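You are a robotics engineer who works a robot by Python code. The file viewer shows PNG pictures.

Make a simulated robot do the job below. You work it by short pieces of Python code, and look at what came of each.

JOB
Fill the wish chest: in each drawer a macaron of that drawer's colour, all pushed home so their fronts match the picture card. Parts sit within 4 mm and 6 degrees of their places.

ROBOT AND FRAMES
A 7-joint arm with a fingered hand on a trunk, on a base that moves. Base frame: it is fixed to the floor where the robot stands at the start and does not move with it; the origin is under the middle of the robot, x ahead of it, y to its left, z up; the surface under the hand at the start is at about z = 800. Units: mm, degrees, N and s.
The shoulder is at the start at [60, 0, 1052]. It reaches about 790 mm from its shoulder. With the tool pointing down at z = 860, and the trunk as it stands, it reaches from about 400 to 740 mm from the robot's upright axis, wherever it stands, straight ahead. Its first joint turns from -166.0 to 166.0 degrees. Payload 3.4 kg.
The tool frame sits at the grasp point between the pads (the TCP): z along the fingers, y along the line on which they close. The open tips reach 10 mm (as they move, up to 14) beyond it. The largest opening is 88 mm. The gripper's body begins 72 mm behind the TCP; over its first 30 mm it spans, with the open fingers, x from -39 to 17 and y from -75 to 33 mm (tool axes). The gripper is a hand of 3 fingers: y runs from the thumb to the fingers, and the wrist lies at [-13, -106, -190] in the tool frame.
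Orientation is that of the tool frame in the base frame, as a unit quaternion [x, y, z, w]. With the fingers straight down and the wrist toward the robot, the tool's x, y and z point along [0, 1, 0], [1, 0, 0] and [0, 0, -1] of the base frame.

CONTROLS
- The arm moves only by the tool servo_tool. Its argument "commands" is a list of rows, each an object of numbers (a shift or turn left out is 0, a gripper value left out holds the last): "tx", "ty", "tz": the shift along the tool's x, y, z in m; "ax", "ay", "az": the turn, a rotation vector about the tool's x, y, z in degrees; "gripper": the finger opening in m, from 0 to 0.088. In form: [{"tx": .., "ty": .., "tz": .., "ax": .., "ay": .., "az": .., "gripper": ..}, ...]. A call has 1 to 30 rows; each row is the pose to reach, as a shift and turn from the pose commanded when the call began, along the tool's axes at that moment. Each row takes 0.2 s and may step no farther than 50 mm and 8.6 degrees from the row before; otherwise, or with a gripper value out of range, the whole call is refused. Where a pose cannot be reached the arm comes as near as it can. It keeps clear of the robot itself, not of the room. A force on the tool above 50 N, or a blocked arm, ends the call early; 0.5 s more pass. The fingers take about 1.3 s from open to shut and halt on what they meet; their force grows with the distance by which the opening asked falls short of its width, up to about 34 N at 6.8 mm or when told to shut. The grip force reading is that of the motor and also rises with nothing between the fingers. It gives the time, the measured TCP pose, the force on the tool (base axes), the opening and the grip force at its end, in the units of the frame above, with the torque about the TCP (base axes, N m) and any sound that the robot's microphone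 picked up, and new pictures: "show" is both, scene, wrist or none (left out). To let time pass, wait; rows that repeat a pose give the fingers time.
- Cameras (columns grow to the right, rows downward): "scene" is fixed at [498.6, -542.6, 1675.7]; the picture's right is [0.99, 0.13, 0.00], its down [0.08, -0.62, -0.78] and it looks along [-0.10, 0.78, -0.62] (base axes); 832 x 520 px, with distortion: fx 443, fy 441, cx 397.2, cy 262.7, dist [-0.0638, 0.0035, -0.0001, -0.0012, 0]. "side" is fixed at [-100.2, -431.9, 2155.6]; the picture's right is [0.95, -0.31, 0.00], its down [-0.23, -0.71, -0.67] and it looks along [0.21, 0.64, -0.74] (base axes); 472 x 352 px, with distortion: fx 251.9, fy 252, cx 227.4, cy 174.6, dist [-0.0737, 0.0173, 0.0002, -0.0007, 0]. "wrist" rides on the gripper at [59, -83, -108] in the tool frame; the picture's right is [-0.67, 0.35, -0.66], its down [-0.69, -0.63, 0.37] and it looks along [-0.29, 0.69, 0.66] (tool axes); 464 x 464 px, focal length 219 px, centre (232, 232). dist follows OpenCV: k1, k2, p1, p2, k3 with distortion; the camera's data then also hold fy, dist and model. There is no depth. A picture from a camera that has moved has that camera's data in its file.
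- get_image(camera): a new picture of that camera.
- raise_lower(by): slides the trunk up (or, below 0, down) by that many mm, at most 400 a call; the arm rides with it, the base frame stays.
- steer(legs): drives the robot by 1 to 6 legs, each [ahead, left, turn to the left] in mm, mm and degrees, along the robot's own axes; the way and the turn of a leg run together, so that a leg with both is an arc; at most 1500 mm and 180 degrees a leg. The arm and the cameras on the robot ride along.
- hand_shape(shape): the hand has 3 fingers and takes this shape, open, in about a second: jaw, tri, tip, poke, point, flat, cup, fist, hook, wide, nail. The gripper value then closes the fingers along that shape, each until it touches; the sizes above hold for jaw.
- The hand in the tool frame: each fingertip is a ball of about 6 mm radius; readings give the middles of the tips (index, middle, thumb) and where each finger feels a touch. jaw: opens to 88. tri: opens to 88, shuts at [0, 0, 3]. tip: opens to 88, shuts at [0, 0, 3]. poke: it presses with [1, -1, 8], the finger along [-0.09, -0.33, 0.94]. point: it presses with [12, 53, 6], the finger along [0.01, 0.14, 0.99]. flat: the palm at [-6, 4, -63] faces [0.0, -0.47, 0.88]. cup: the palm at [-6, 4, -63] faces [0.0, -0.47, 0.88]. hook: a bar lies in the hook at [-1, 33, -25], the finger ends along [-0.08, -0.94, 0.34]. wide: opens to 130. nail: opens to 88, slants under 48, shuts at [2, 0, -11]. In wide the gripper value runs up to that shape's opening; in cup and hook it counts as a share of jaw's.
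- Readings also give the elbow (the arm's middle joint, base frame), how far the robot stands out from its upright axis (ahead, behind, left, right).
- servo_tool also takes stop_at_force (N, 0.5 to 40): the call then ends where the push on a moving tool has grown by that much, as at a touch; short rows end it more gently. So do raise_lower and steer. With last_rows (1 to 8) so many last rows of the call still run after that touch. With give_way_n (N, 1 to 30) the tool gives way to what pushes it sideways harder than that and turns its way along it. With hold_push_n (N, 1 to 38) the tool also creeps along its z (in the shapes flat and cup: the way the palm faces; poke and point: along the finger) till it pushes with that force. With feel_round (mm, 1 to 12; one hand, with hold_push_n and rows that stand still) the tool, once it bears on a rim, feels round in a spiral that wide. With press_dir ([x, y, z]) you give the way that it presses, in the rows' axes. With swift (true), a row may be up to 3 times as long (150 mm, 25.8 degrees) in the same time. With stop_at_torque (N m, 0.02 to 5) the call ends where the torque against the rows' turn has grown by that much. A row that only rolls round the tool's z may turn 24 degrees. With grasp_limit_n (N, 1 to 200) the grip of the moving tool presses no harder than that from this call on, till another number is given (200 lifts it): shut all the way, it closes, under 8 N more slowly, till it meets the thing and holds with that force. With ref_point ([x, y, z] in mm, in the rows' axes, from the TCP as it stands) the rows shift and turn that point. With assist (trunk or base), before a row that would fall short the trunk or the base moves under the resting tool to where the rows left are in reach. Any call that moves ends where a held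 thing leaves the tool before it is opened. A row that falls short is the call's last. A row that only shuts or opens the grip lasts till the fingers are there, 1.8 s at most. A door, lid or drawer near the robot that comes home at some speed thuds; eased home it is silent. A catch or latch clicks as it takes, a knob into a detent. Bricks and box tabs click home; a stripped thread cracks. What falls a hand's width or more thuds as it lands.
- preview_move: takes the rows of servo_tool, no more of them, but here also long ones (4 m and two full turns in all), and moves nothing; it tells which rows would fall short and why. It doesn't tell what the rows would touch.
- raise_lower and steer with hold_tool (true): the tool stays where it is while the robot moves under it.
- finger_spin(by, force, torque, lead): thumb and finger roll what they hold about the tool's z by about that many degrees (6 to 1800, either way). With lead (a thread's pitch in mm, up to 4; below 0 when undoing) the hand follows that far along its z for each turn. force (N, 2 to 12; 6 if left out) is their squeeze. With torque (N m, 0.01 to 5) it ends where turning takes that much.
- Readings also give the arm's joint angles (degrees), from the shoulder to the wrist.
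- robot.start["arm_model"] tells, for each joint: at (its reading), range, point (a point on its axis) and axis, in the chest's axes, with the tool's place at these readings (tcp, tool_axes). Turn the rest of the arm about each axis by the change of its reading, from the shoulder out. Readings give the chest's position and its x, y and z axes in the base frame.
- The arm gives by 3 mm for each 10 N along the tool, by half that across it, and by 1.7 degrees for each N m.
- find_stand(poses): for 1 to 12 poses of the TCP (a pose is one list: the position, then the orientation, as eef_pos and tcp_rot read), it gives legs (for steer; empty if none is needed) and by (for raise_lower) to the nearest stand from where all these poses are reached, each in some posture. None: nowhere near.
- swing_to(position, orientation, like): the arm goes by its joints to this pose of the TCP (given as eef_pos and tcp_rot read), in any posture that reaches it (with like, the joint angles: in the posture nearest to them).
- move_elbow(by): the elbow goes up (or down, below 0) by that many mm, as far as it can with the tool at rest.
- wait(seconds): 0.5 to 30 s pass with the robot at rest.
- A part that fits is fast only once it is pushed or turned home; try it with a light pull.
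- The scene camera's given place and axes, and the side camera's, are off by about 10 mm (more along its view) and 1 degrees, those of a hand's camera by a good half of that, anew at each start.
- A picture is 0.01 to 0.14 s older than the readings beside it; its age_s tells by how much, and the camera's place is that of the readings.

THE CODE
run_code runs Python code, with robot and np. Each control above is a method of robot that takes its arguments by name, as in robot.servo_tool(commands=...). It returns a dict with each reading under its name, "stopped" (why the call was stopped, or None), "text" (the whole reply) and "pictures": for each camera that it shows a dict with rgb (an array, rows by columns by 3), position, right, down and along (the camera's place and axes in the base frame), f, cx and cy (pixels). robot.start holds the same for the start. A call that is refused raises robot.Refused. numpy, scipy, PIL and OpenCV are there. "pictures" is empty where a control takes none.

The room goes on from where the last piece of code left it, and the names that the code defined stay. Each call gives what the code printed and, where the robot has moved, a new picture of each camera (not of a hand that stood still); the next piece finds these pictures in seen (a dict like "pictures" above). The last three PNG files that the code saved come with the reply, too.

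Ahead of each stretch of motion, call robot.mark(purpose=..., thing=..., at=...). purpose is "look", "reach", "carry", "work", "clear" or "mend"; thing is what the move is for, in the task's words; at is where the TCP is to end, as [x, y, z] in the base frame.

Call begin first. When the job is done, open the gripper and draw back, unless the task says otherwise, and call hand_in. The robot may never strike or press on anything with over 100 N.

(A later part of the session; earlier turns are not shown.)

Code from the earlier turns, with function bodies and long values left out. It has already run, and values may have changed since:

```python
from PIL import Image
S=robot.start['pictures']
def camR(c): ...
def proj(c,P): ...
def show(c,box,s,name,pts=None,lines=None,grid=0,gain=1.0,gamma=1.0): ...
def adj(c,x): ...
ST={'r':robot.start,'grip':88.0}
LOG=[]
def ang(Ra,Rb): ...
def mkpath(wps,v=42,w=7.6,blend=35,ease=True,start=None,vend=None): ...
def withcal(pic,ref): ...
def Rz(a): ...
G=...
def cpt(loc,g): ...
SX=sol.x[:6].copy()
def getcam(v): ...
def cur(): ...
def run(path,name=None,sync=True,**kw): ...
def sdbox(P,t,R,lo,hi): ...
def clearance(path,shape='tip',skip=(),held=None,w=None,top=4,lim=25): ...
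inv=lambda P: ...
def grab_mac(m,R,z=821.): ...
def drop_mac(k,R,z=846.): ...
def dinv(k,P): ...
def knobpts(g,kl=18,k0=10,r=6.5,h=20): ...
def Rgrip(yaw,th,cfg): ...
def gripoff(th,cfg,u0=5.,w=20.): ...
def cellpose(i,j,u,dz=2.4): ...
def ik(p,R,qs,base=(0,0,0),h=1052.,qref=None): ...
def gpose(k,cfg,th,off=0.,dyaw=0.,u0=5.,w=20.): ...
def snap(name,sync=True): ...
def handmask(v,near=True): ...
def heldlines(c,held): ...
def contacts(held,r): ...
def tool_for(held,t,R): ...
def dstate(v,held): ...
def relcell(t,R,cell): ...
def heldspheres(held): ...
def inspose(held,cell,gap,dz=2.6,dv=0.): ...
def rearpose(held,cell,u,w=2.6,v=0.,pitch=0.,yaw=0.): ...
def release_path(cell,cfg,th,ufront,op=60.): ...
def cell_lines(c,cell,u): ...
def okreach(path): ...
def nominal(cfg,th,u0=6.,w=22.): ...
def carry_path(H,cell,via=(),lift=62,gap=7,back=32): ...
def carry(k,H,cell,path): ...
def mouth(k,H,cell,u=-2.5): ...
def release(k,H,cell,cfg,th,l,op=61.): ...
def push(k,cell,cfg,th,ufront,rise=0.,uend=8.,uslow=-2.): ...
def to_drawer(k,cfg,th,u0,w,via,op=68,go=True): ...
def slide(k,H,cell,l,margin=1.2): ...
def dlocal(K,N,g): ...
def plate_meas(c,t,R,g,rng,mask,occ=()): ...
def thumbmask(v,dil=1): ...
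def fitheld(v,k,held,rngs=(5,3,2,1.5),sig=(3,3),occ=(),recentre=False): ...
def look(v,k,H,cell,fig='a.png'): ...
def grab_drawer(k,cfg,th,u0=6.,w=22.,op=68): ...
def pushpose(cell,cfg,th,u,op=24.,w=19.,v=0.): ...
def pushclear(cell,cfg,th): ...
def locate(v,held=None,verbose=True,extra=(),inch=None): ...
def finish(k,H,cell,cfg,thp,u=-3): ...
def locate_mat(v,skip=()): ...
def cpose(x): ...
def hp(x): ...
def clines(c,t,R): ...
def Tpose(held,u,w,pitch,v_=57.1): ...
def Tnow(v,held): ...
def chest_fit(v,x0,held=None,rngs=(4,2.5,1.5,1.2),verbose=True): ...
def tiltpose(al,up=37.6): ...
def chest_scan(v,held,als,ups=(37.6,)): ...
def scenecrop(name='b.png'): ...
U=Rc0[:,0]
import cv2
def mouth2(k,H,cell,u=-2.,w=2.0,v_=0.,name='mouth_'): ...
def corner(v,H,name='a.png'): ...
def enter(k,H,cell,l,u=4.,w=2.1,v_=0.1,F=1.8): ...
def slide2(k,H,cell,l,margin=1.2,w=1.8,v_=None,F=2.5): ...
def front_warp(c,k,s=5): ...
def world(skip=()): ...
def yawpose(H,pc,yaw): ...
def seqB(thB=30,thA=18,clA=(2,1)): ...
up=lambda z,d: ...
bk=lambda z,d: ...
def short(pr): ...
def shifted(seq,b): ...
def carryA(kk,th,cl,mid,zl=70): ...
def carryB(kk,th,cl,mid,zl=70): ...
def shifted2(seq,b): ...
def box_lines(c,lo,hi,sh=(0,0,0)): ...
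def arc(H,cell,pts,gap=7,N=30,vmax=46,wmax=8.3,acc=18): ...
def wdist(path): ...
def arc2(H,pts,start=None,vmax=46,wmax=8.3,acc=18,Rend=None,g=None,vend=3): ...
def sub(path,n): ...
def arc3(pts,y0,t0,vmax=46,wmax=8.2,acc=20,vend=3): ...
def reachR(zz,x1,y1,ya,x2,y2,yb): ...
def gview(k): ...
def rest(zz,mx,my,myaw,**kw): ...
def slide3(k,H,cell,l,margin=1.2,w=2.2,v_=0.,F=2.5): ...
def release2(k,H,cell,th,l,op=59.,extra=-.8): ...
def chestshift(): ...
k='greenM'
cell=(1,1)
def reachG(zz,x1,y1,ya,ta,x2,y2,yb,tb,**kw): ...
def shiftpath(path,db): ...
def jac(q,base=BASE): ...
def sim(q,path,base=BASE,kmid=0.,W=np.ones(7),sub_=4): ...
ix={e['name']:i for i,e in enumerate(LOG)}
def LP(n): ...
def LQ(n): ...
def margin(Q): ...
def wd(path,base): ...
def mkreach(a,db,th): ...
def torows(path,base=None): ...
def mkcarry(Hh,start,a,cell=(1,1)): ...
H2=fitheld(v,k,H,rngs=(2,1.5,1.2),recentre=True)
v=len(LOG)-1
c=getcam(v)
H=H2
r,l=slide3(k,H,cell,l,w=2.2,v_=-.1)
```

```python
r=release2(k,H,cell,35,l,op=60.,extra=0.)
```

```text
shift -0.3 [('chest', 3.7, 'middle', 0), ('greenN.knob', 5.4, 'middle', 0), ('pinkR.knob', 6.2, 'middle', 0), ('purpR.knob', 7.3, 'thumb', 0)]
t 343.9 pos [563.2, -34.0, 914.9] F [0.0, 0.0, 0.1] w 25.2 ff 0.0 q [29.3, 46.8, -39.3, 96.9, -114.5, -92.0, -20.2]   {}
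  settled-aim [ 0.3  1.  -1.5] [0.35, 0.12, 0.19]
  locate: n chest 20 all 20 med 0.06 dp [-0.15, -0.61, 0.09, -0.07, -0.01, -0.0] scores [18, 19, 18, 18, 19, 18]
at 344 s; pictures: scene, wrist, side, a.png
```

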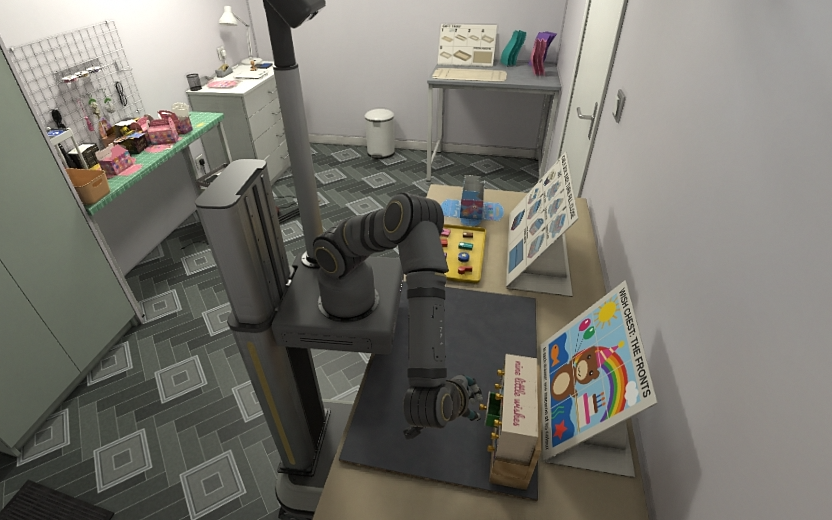

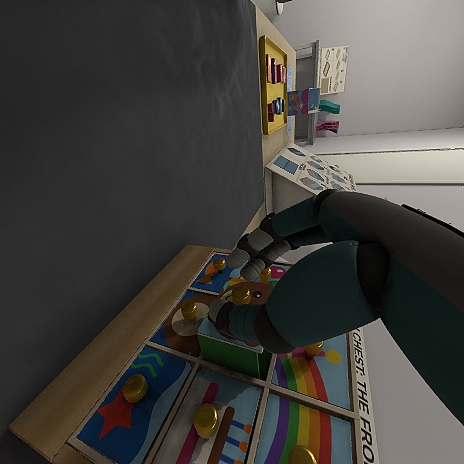

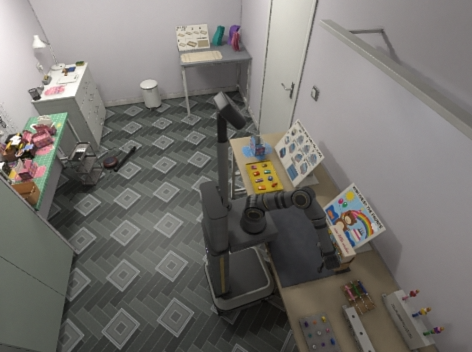

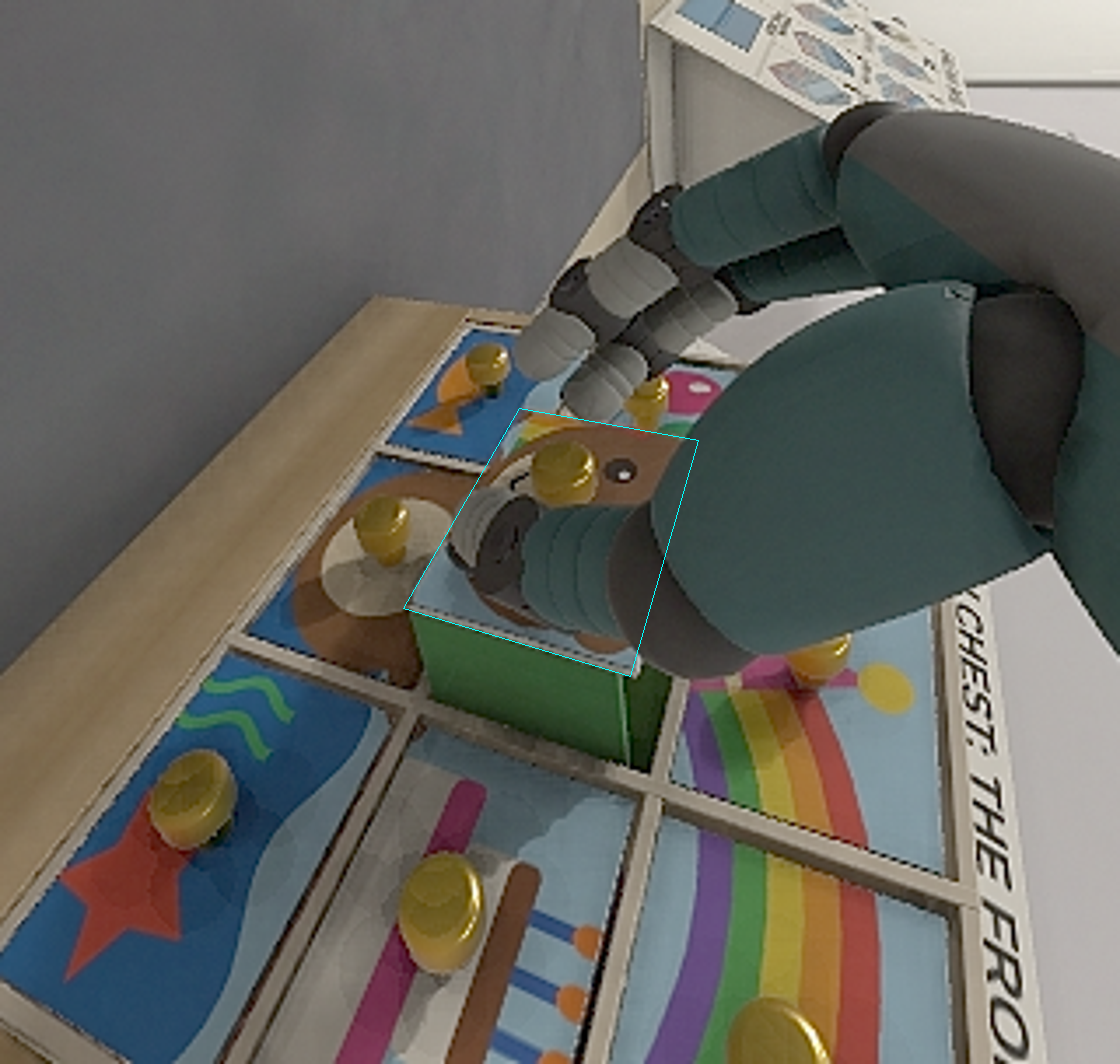

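```python
r,tp_=push(k,cell,'A',35,l[0]-G['D'],rise=0); print(r['stopped']); chestshift(); scenecrop('b.png')
```

```text
t 347.0 pos [598.4, -37.6, 915.3] F [-3.3, 0.3, 0.3] w 25.2 ff 0.0 q [28.6, 49.4, -37.5, 90.4, -112.3, -91.5, -15.2] STOP stopped in row 13: the force on the tool changed by as much as was asked; the commanded pose now lies on the row's line, as far along as the tool got {'touch': [None, [-13.2, 16.3, 10.0], None]}
  settled-aim [-7.4  0.7 -0.3] [-0.19, 0.1, 0.35]
  locate: n chest 27 all 27 med 0.05 dp [0.44, -0.01, 1.39, -0.02, -0.0, 0.0] scores [23, 23, 23, 23, 21, 23]
  tips in cell [[-16.3, 16.0, 13.8], [-5.1, 17.7, 20.6], [-6.4, -19.5, 18.1]]
stopped in row 13: the force on the tool changed by as much as was asked; the commanded pose now lies on the row's line, as far along as the tool got
  chest shift px far 0.99 [0.3, 0.05]
  chest shift px near 0.993 [0.4, 0.11]
at 347 s; pictures: scene, wrist, side, a.png, b.png
```

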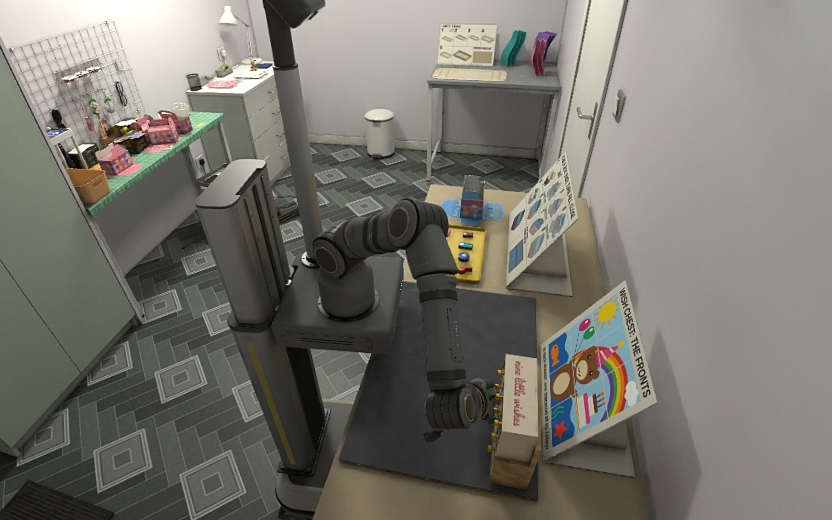

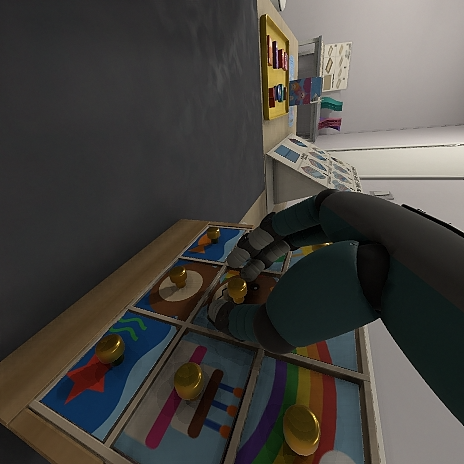

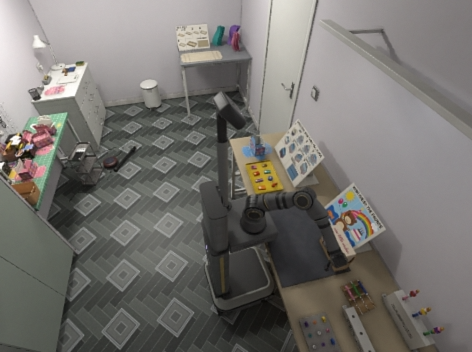

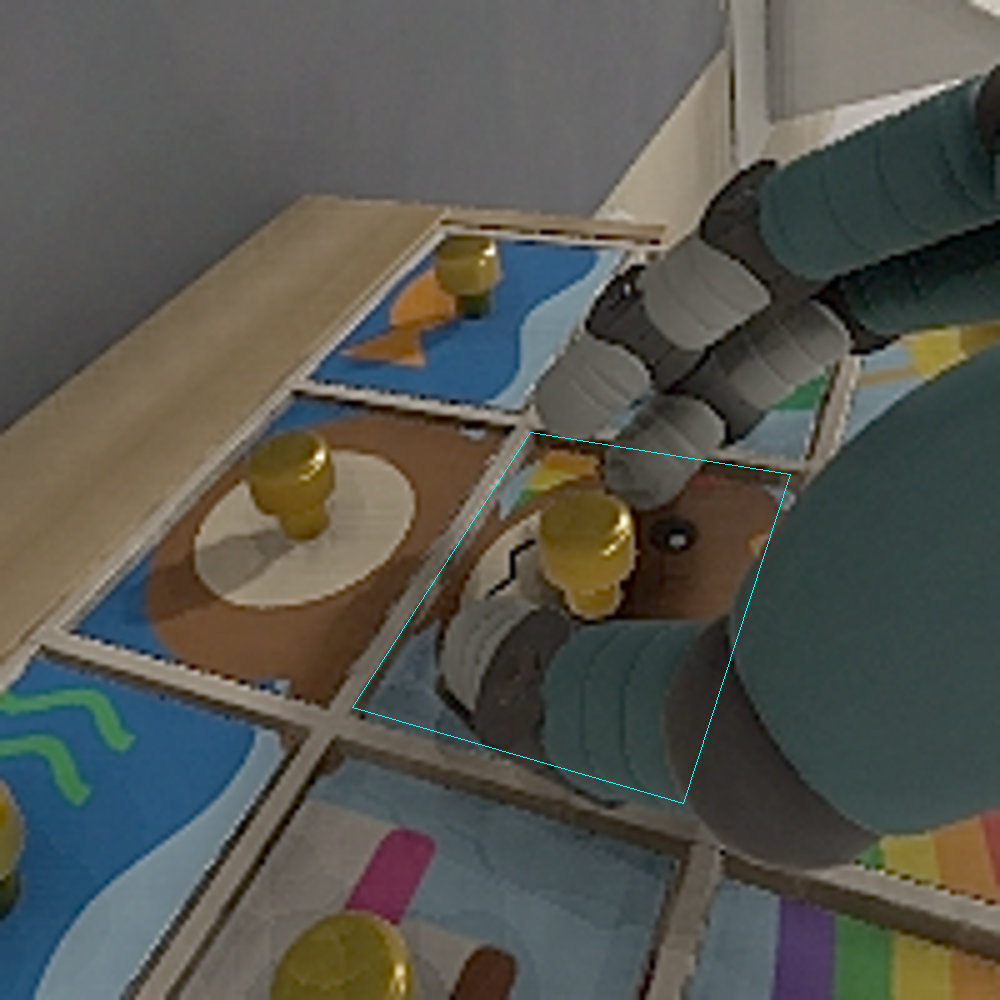

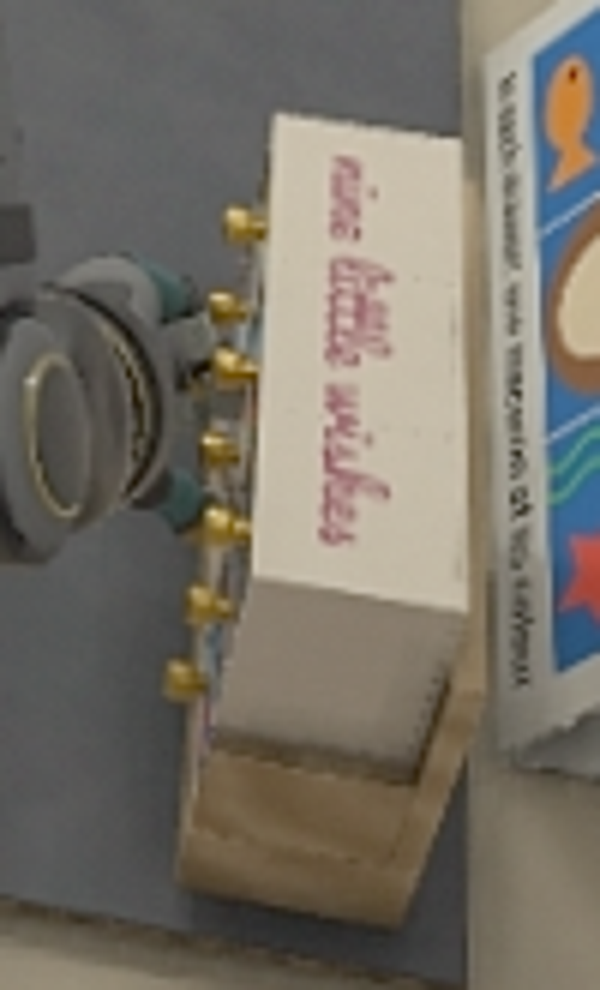

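```python
p,R=cur(); qn=np.array(ST['r']['joint angles'],float); vm=ix['g_pinkR']; c0_=getcam(vm); CRt=camR(c0_)@c0_['tR']; CPt=(c0_['position']-c0_['tp'])@c0_['tR']
poly=np.array([[464,464],[464,395],[395,335],[385,318],[300,355],[232,385],[190,395],[178,365],[200,335],[255,310],[265,285],[245,225],[330,185],[400,205],[464,225],[464,464]])
poly=np.array([[464,440],[385,322],[300,360],[232,388],[190,397],[176,365],[200,333],[255,310],[268,275],[243,232],[250,218],[330,185],[400,203],[464,222]],np.float32)
PF=np.array([cpt((0,a,b_),G) for a in np.linspace(-85,85,9) for b_ in np.linspace(0,135,7)])
def vis(p_,R_):
    c=dict(c0_); c['position']=p_+R_@CPt; c['right'],c['down'],c['along']=CRt@R_.T; uv=proj(c,PF)
    ok=[(4<u<460 and 4<v_<460 and cv2.pointPolygonTest(poly,(float(u),float(v_)),True)<-2) for u,v_ in uv]; return np.mean(ok)
out=[]
for back in (90,120):
  for dy in (-40,0,40):
    for dz in (0,40,80,120):
      for yaw in (5,-15,-35):
        for t in (20,35,50,65):
            p_=p-U*back+[0,dy,dz]; R_=Rgrip(yaw,t,'A'); f=vis(p_,R_); out.append((f,np.linalg.norm(p_-p)+ang(R,R_)*3,back,dy,dz,yaw,t))
out.sort(key=lambda z:(-round(z[0],2),z[1]))
for z in out[:10]: print(np.round(z,2).tolist())
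```

```text
[1.0, 216.95, 120.0, -40.0, 120.0, 5.0, 50.0]
[1.0, 223.12, 90.0, 0.0, 120.0, -15.0, 50.0]
[1.0, 225.98, 90.0, -40.0, 120.0, -15.0, 50.0]
[1.0, 230.67, 90.0, -40.0, 80.0, -15.0, 65.0]
[1.0, 242.82, 120.0, 0.0, 120.0, -15.0, 50.0]
[1.0, 244.65, 120.0, -40.0, 120.0, -15.0, 50.0]
[1.0, 250.92, 120.0, 0.0, 80.0, -15.0, 65.0]
[1.0, 253.07, 120.0, -40.0, 80.0, -15.0, 65.0]
[1.0, 267.5, 90.0, 0.0, 80.0, -35.0, 65.0]
[1.0, 271.05, 90.0, -40.0, 80.0, -35.0, 65.0]
at 347 s; pictures: none, as the robot has not moved
```

```python
pe=p-U*122+[0,-35,120]; Re=Rgrip(2,50,'A')
path=mkpath([dict(p=p-U*42+[0,0,2],g=26,v=20,b=14),dict(p=pe,R=Re,g=88)])
cl=clearance(path[1:],'jaw',lim=40); Q=sim(qn,path); print(len(path),cl,margin(Q).round(0),vis(pe,Re))
if okreach(path) and min(z[1] for z in cl)>3:
    robot.mark(purpose='clear',thing='wish chest',at=[float(z) for z in pe])
    r=run(path,name='end'); v=len(LOG)-1; locate(v); c=getcam(v)
    sc=5; vv,ww=np.meshgrid(np.linspace(100,-100,200*sc),np.linspace(148,-12,160*sc))
    Pw=cpt((0,0,0),G)+np.stack([0*vv+1,vv,ww],-1).reshape(-1,3)@Rz(G['cpsi']).T; uv=proj(c,Pw).astype(np.float32).reshape(*vv.shape,2)
    im=cv2.remap(c['rgb'],uv[...,0],uv[...,1],cv2.INTER_CUBIC); Image.fromarray((255*(im/255.)**.6).astype(np.uint8)).save('a.png')
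    s2=withcal(robot.get_image(camera='scene')['pictures']['scene'],adj(S['scene'],SX)); t_,R_c,_,_=world()['card']
    vv,ww=np.meshgrid(np.linspace(5,-325,990),np.linspace(290,-5,885)); uv=proj(s2,t_+np.stack([0*vv,vv,ww],-1).reshape(-1,3)@R_c.T).astype(np.float32).reshape(*vv.shape,2)
    Image.fromarray(cv2.remap(s2['rgb'],uv[...,0],uv[...,1],cv2.INTER_CUBIC)).save('b.png'); scenecrop('c.png'); chestshift()
```

```text
8 [('greenM.knob', 18.8, 'middle', 0), ('purpR.knob', 27.6, 'thumb', 0), ('chest', 29.4, 'middle', 0), ('pinkR.knob', 31.8, 'middle', 0)] [124.  70. 100.  44.  43.   7. 141.] 1.0
t 349.3 pos [477.0, -60.4, 1034.3] F [-0.7, -0.6, -0.5] w 82.1 ff 0.1 q [39.9, 30.7, -46.0, 103.1, -120.8, -107.1, -30.5]   {}
  settled-aim [-0.7  0.5 -1.4] [0.07, 0.14, -0.3]
  locate: n chest 60 all 60 med 0.07 dp [0.68, -0.58, 0.6, -0.05, -0.03, 0.0] scores [55, 55, 55, 55, 55, 55]
  chest shift px far 0.99 [0.31, 0.05]
  chest shift px near 0.993 [0.39, 0.11]
at 349 s; pictures: scene, wrist, side, a.png, b.png, c.png
```

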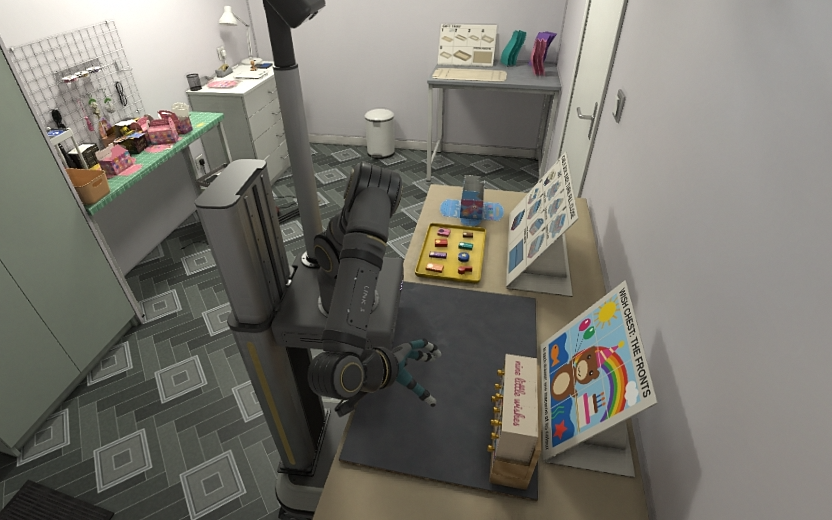

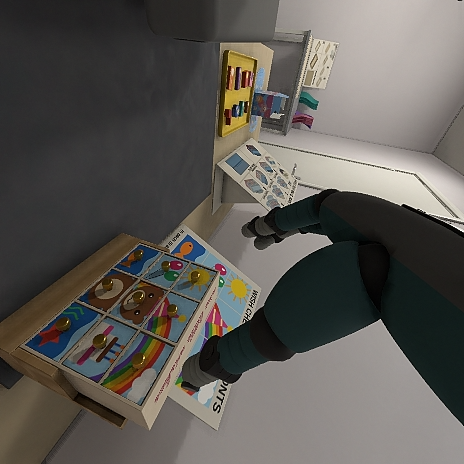

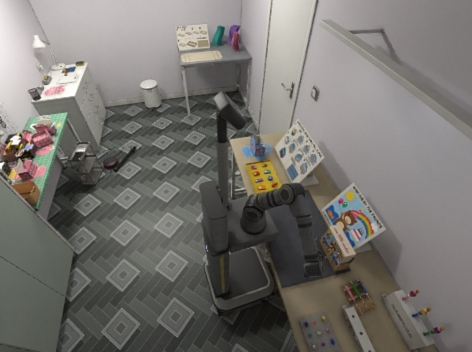

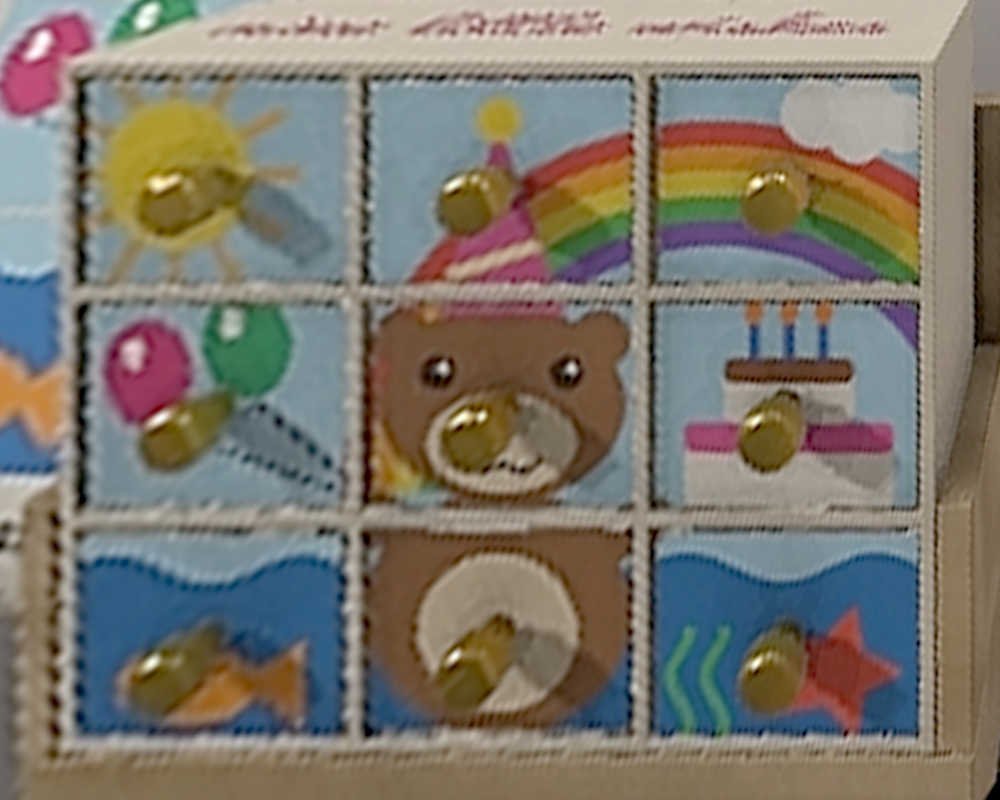

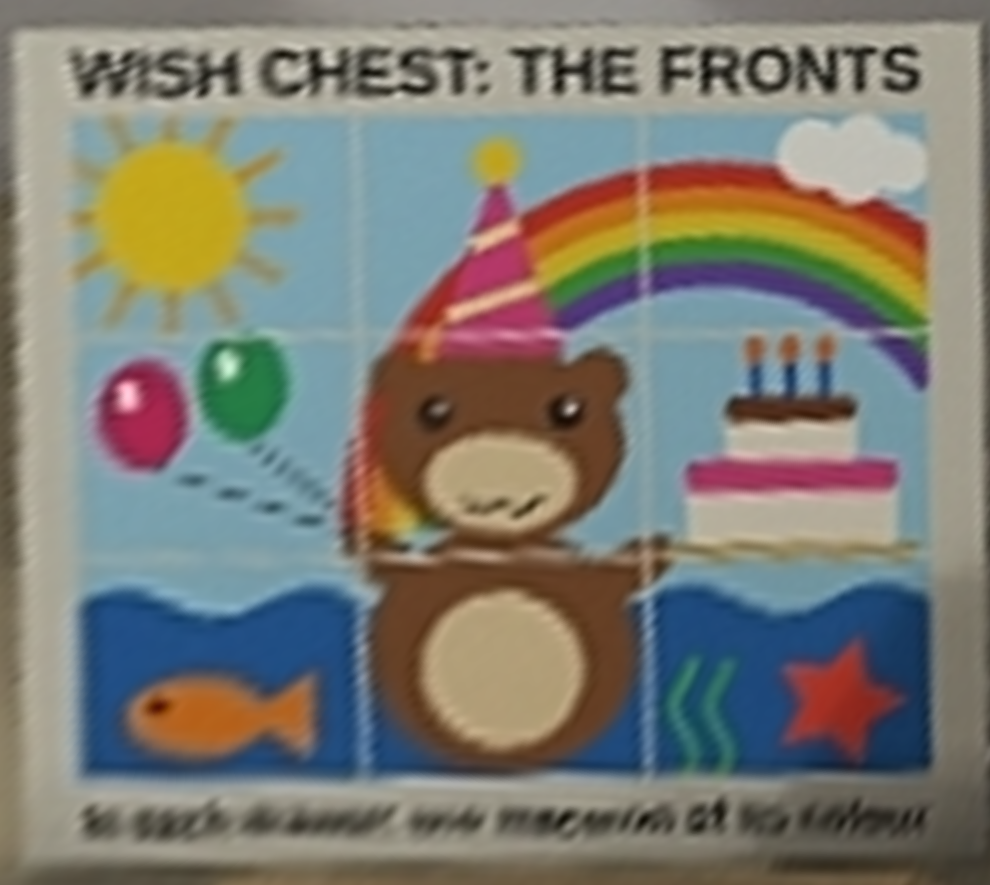

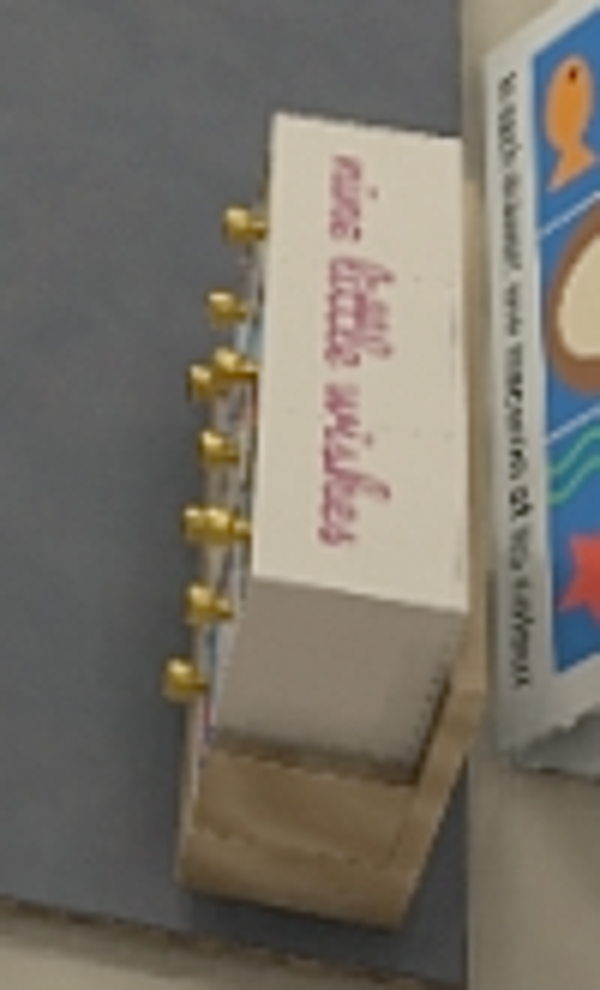

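```python
v=len(LOG)-1; c=getcam(v); s2=withcal(robot.get_image(camera='scene')['pictures']['scene'],adj(S['scene'],SX))
an=np.linspace(0,2*np.pi,17); ring=lambda i,j,u:np.array([cellpose(i,j,u,20)+Rz(G['cpsi'])@[0,6.3*np.cos(a),6.3*np.sin(a)] for a in an])
def rl(cam,u): 
    L=[]
    for i in range(3):
        for j in range(3):
            q=proj(cam,ring(i,j,u)); L+=[q[n:n+2] for n in range(16)]
    return L
show(c,(15,235,230,430),6,'a.png',gamma=.6,lines=rl(c,-12.5))
show(s2,(480,360,520,460),12,'b.png',gamma=.7,lines=rl(s2,-12.5))
d=np.abs(s2['rgb'].astype(int)-S['scene']['rgb'].astype(int)).max(2); d=cv2.GaussianBlur(d.astype(np.float32),(0,0),.8)
im=(s2['rgb']*.6).astype(np.uint8); im[d>22]=[255,0,0]; Image.fromarray(im).resize((1331,832)).save('c.png')
```

```text
at 349 s; pictures: a.png, b.png, c.png
```

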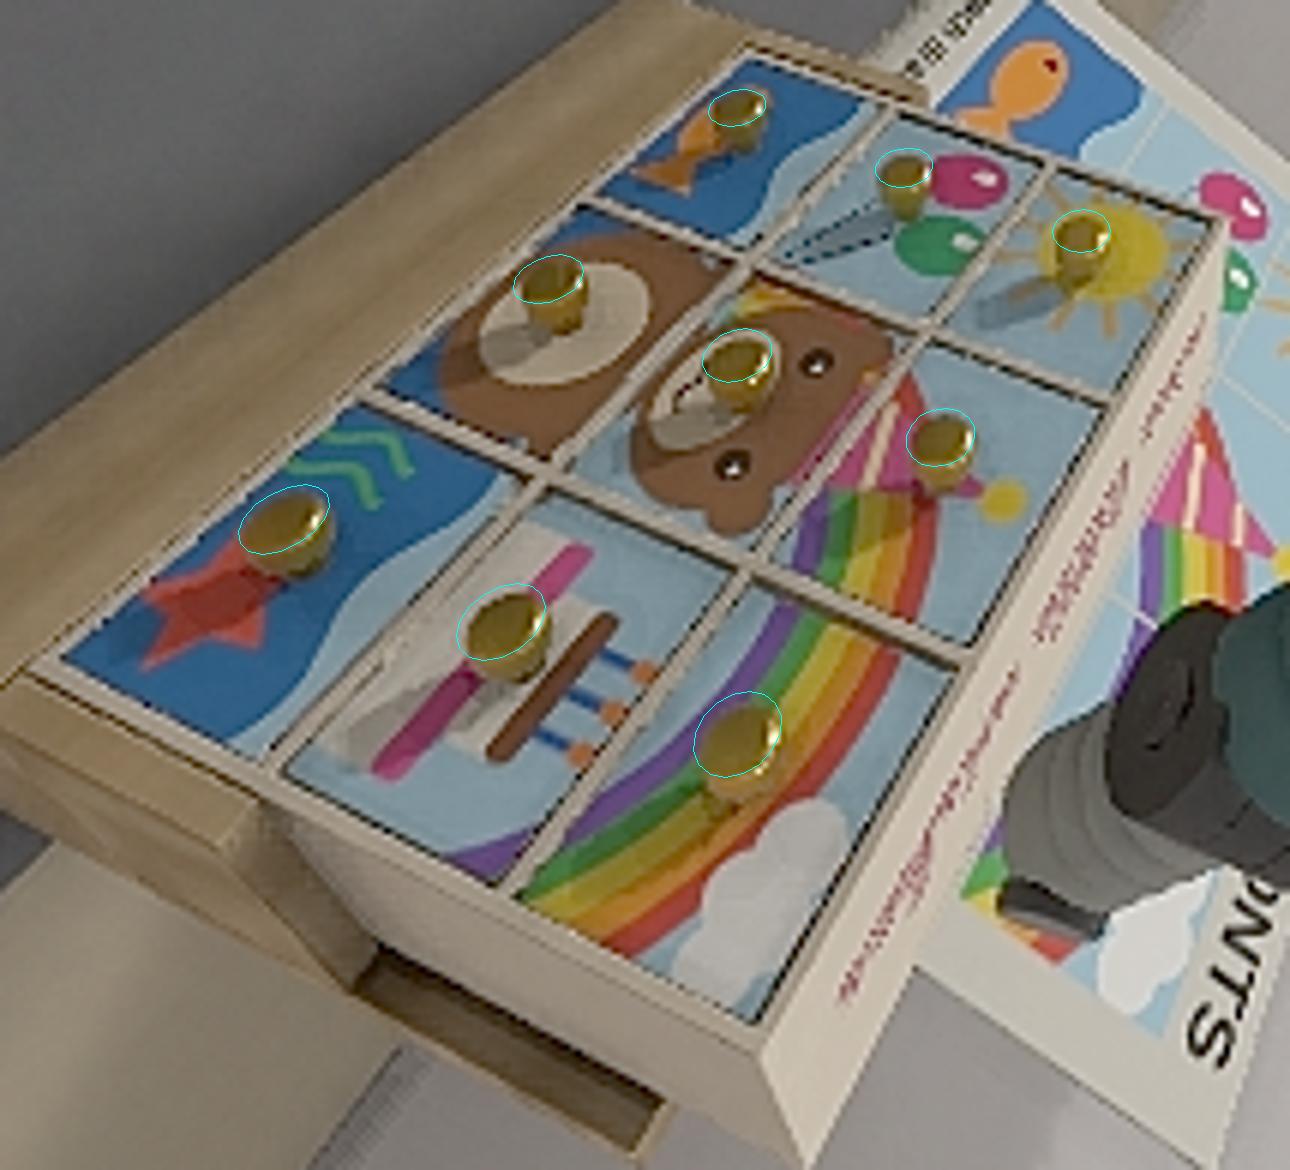

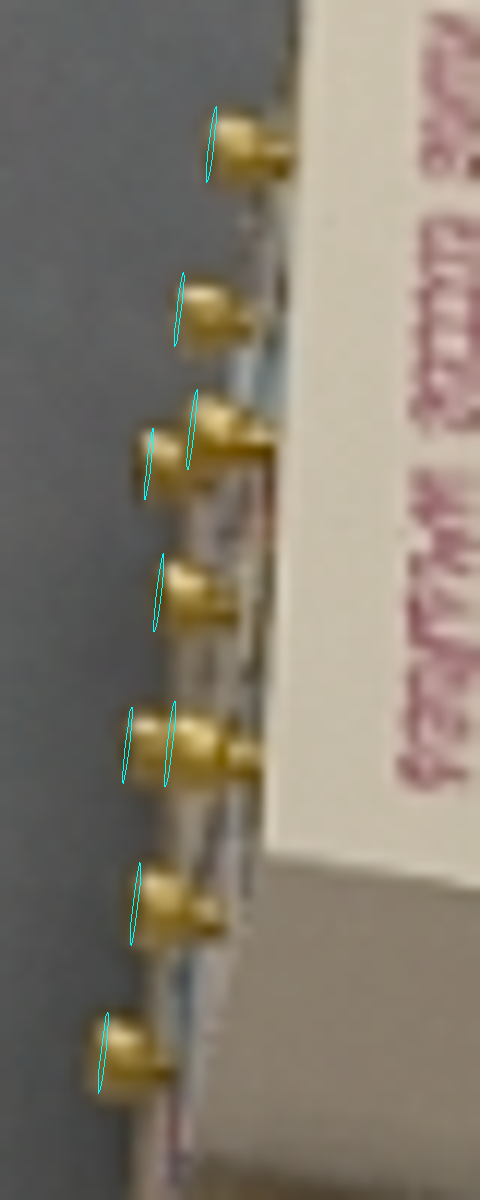

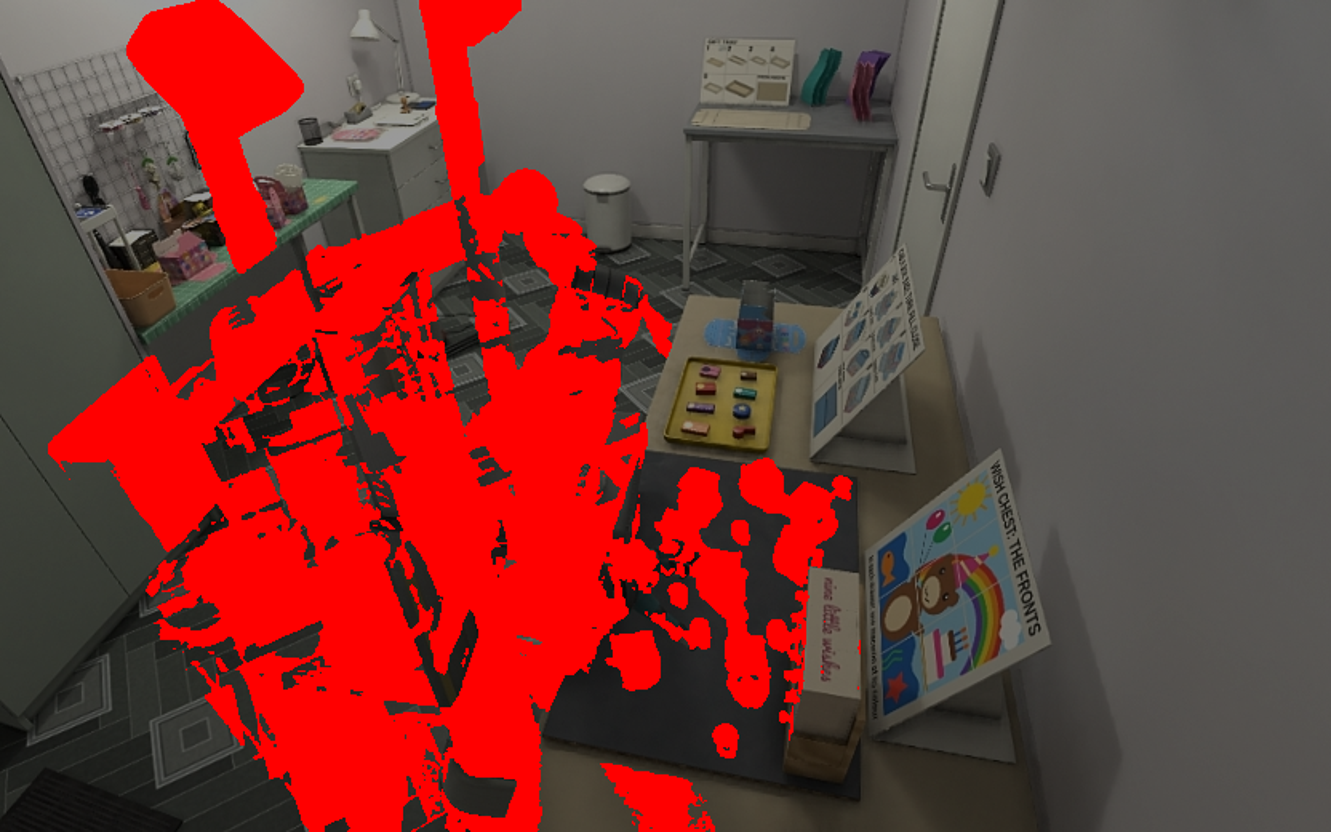

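```python
a=show(S['scene'],(300,400,560,520),4,None,gamma=.7); b=show(s2,(300,400,560,520),4,None,gamma=.7)
im=Image.new('RGB',(a.width,a.height*2)); im.paste(a,(0,0)); im.paste(b,(0,a.height)); im.save('a.png')
sd=robot.get_image(camera='side')['pictures']['side']; a=show(S['side'],(200,120,472,352),2.5,None,gamma=.7); b=show(sd,(200,120,472,352),2.5,None,gamma=.7)
im=Image.new('RGB',(a.width*2,a.height)); im.paste(a,(0,0)); im.paste(b,(a.width,0)); im.save('b.png')
```

```text
at 349 s; pictures: a.png, b.png
```

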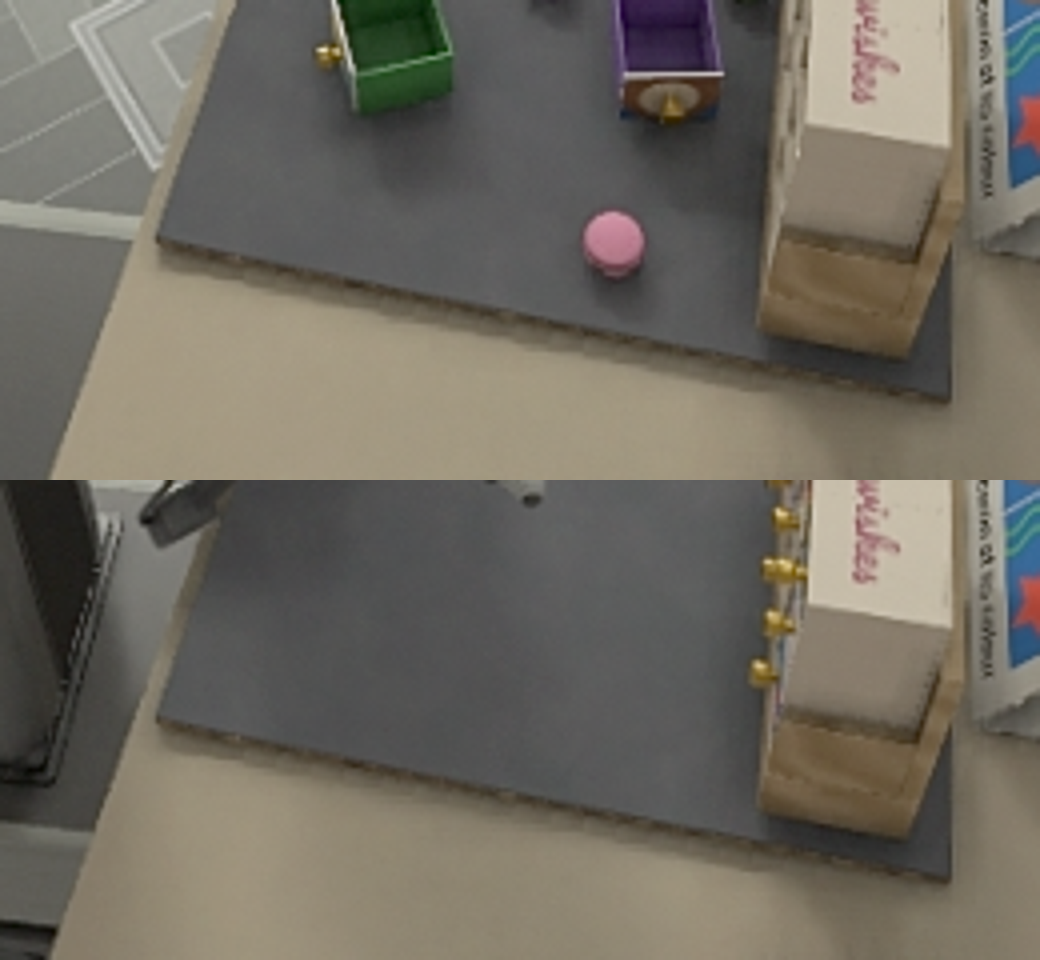

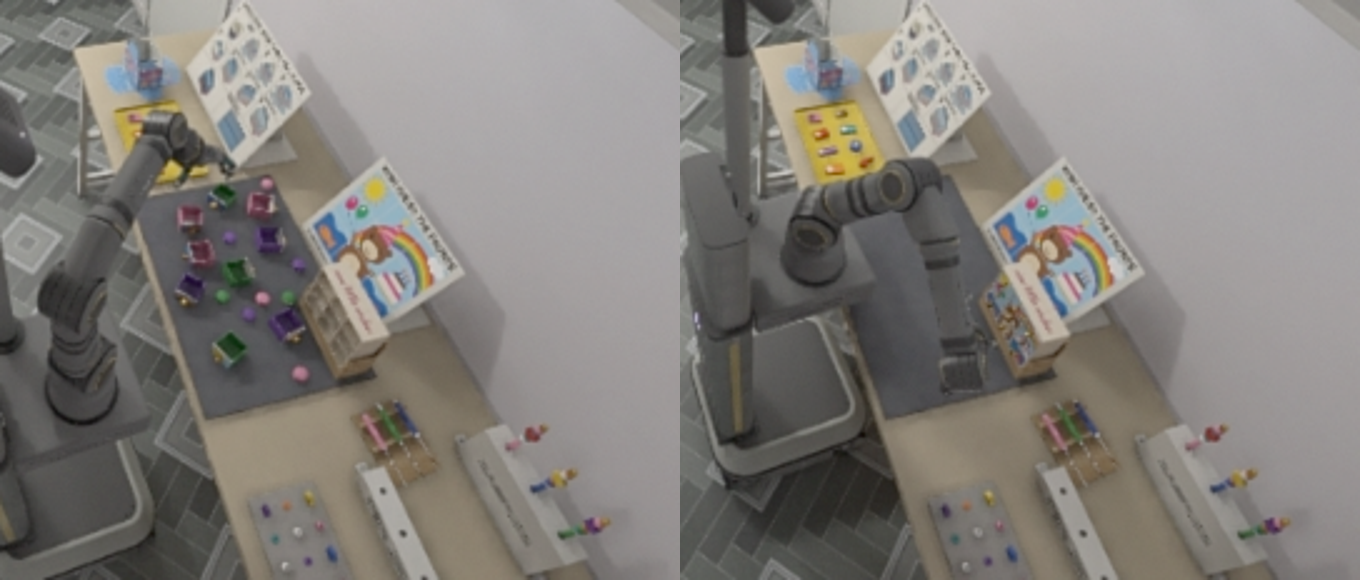

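Request:
hand_in()

```text
Handed in.
```

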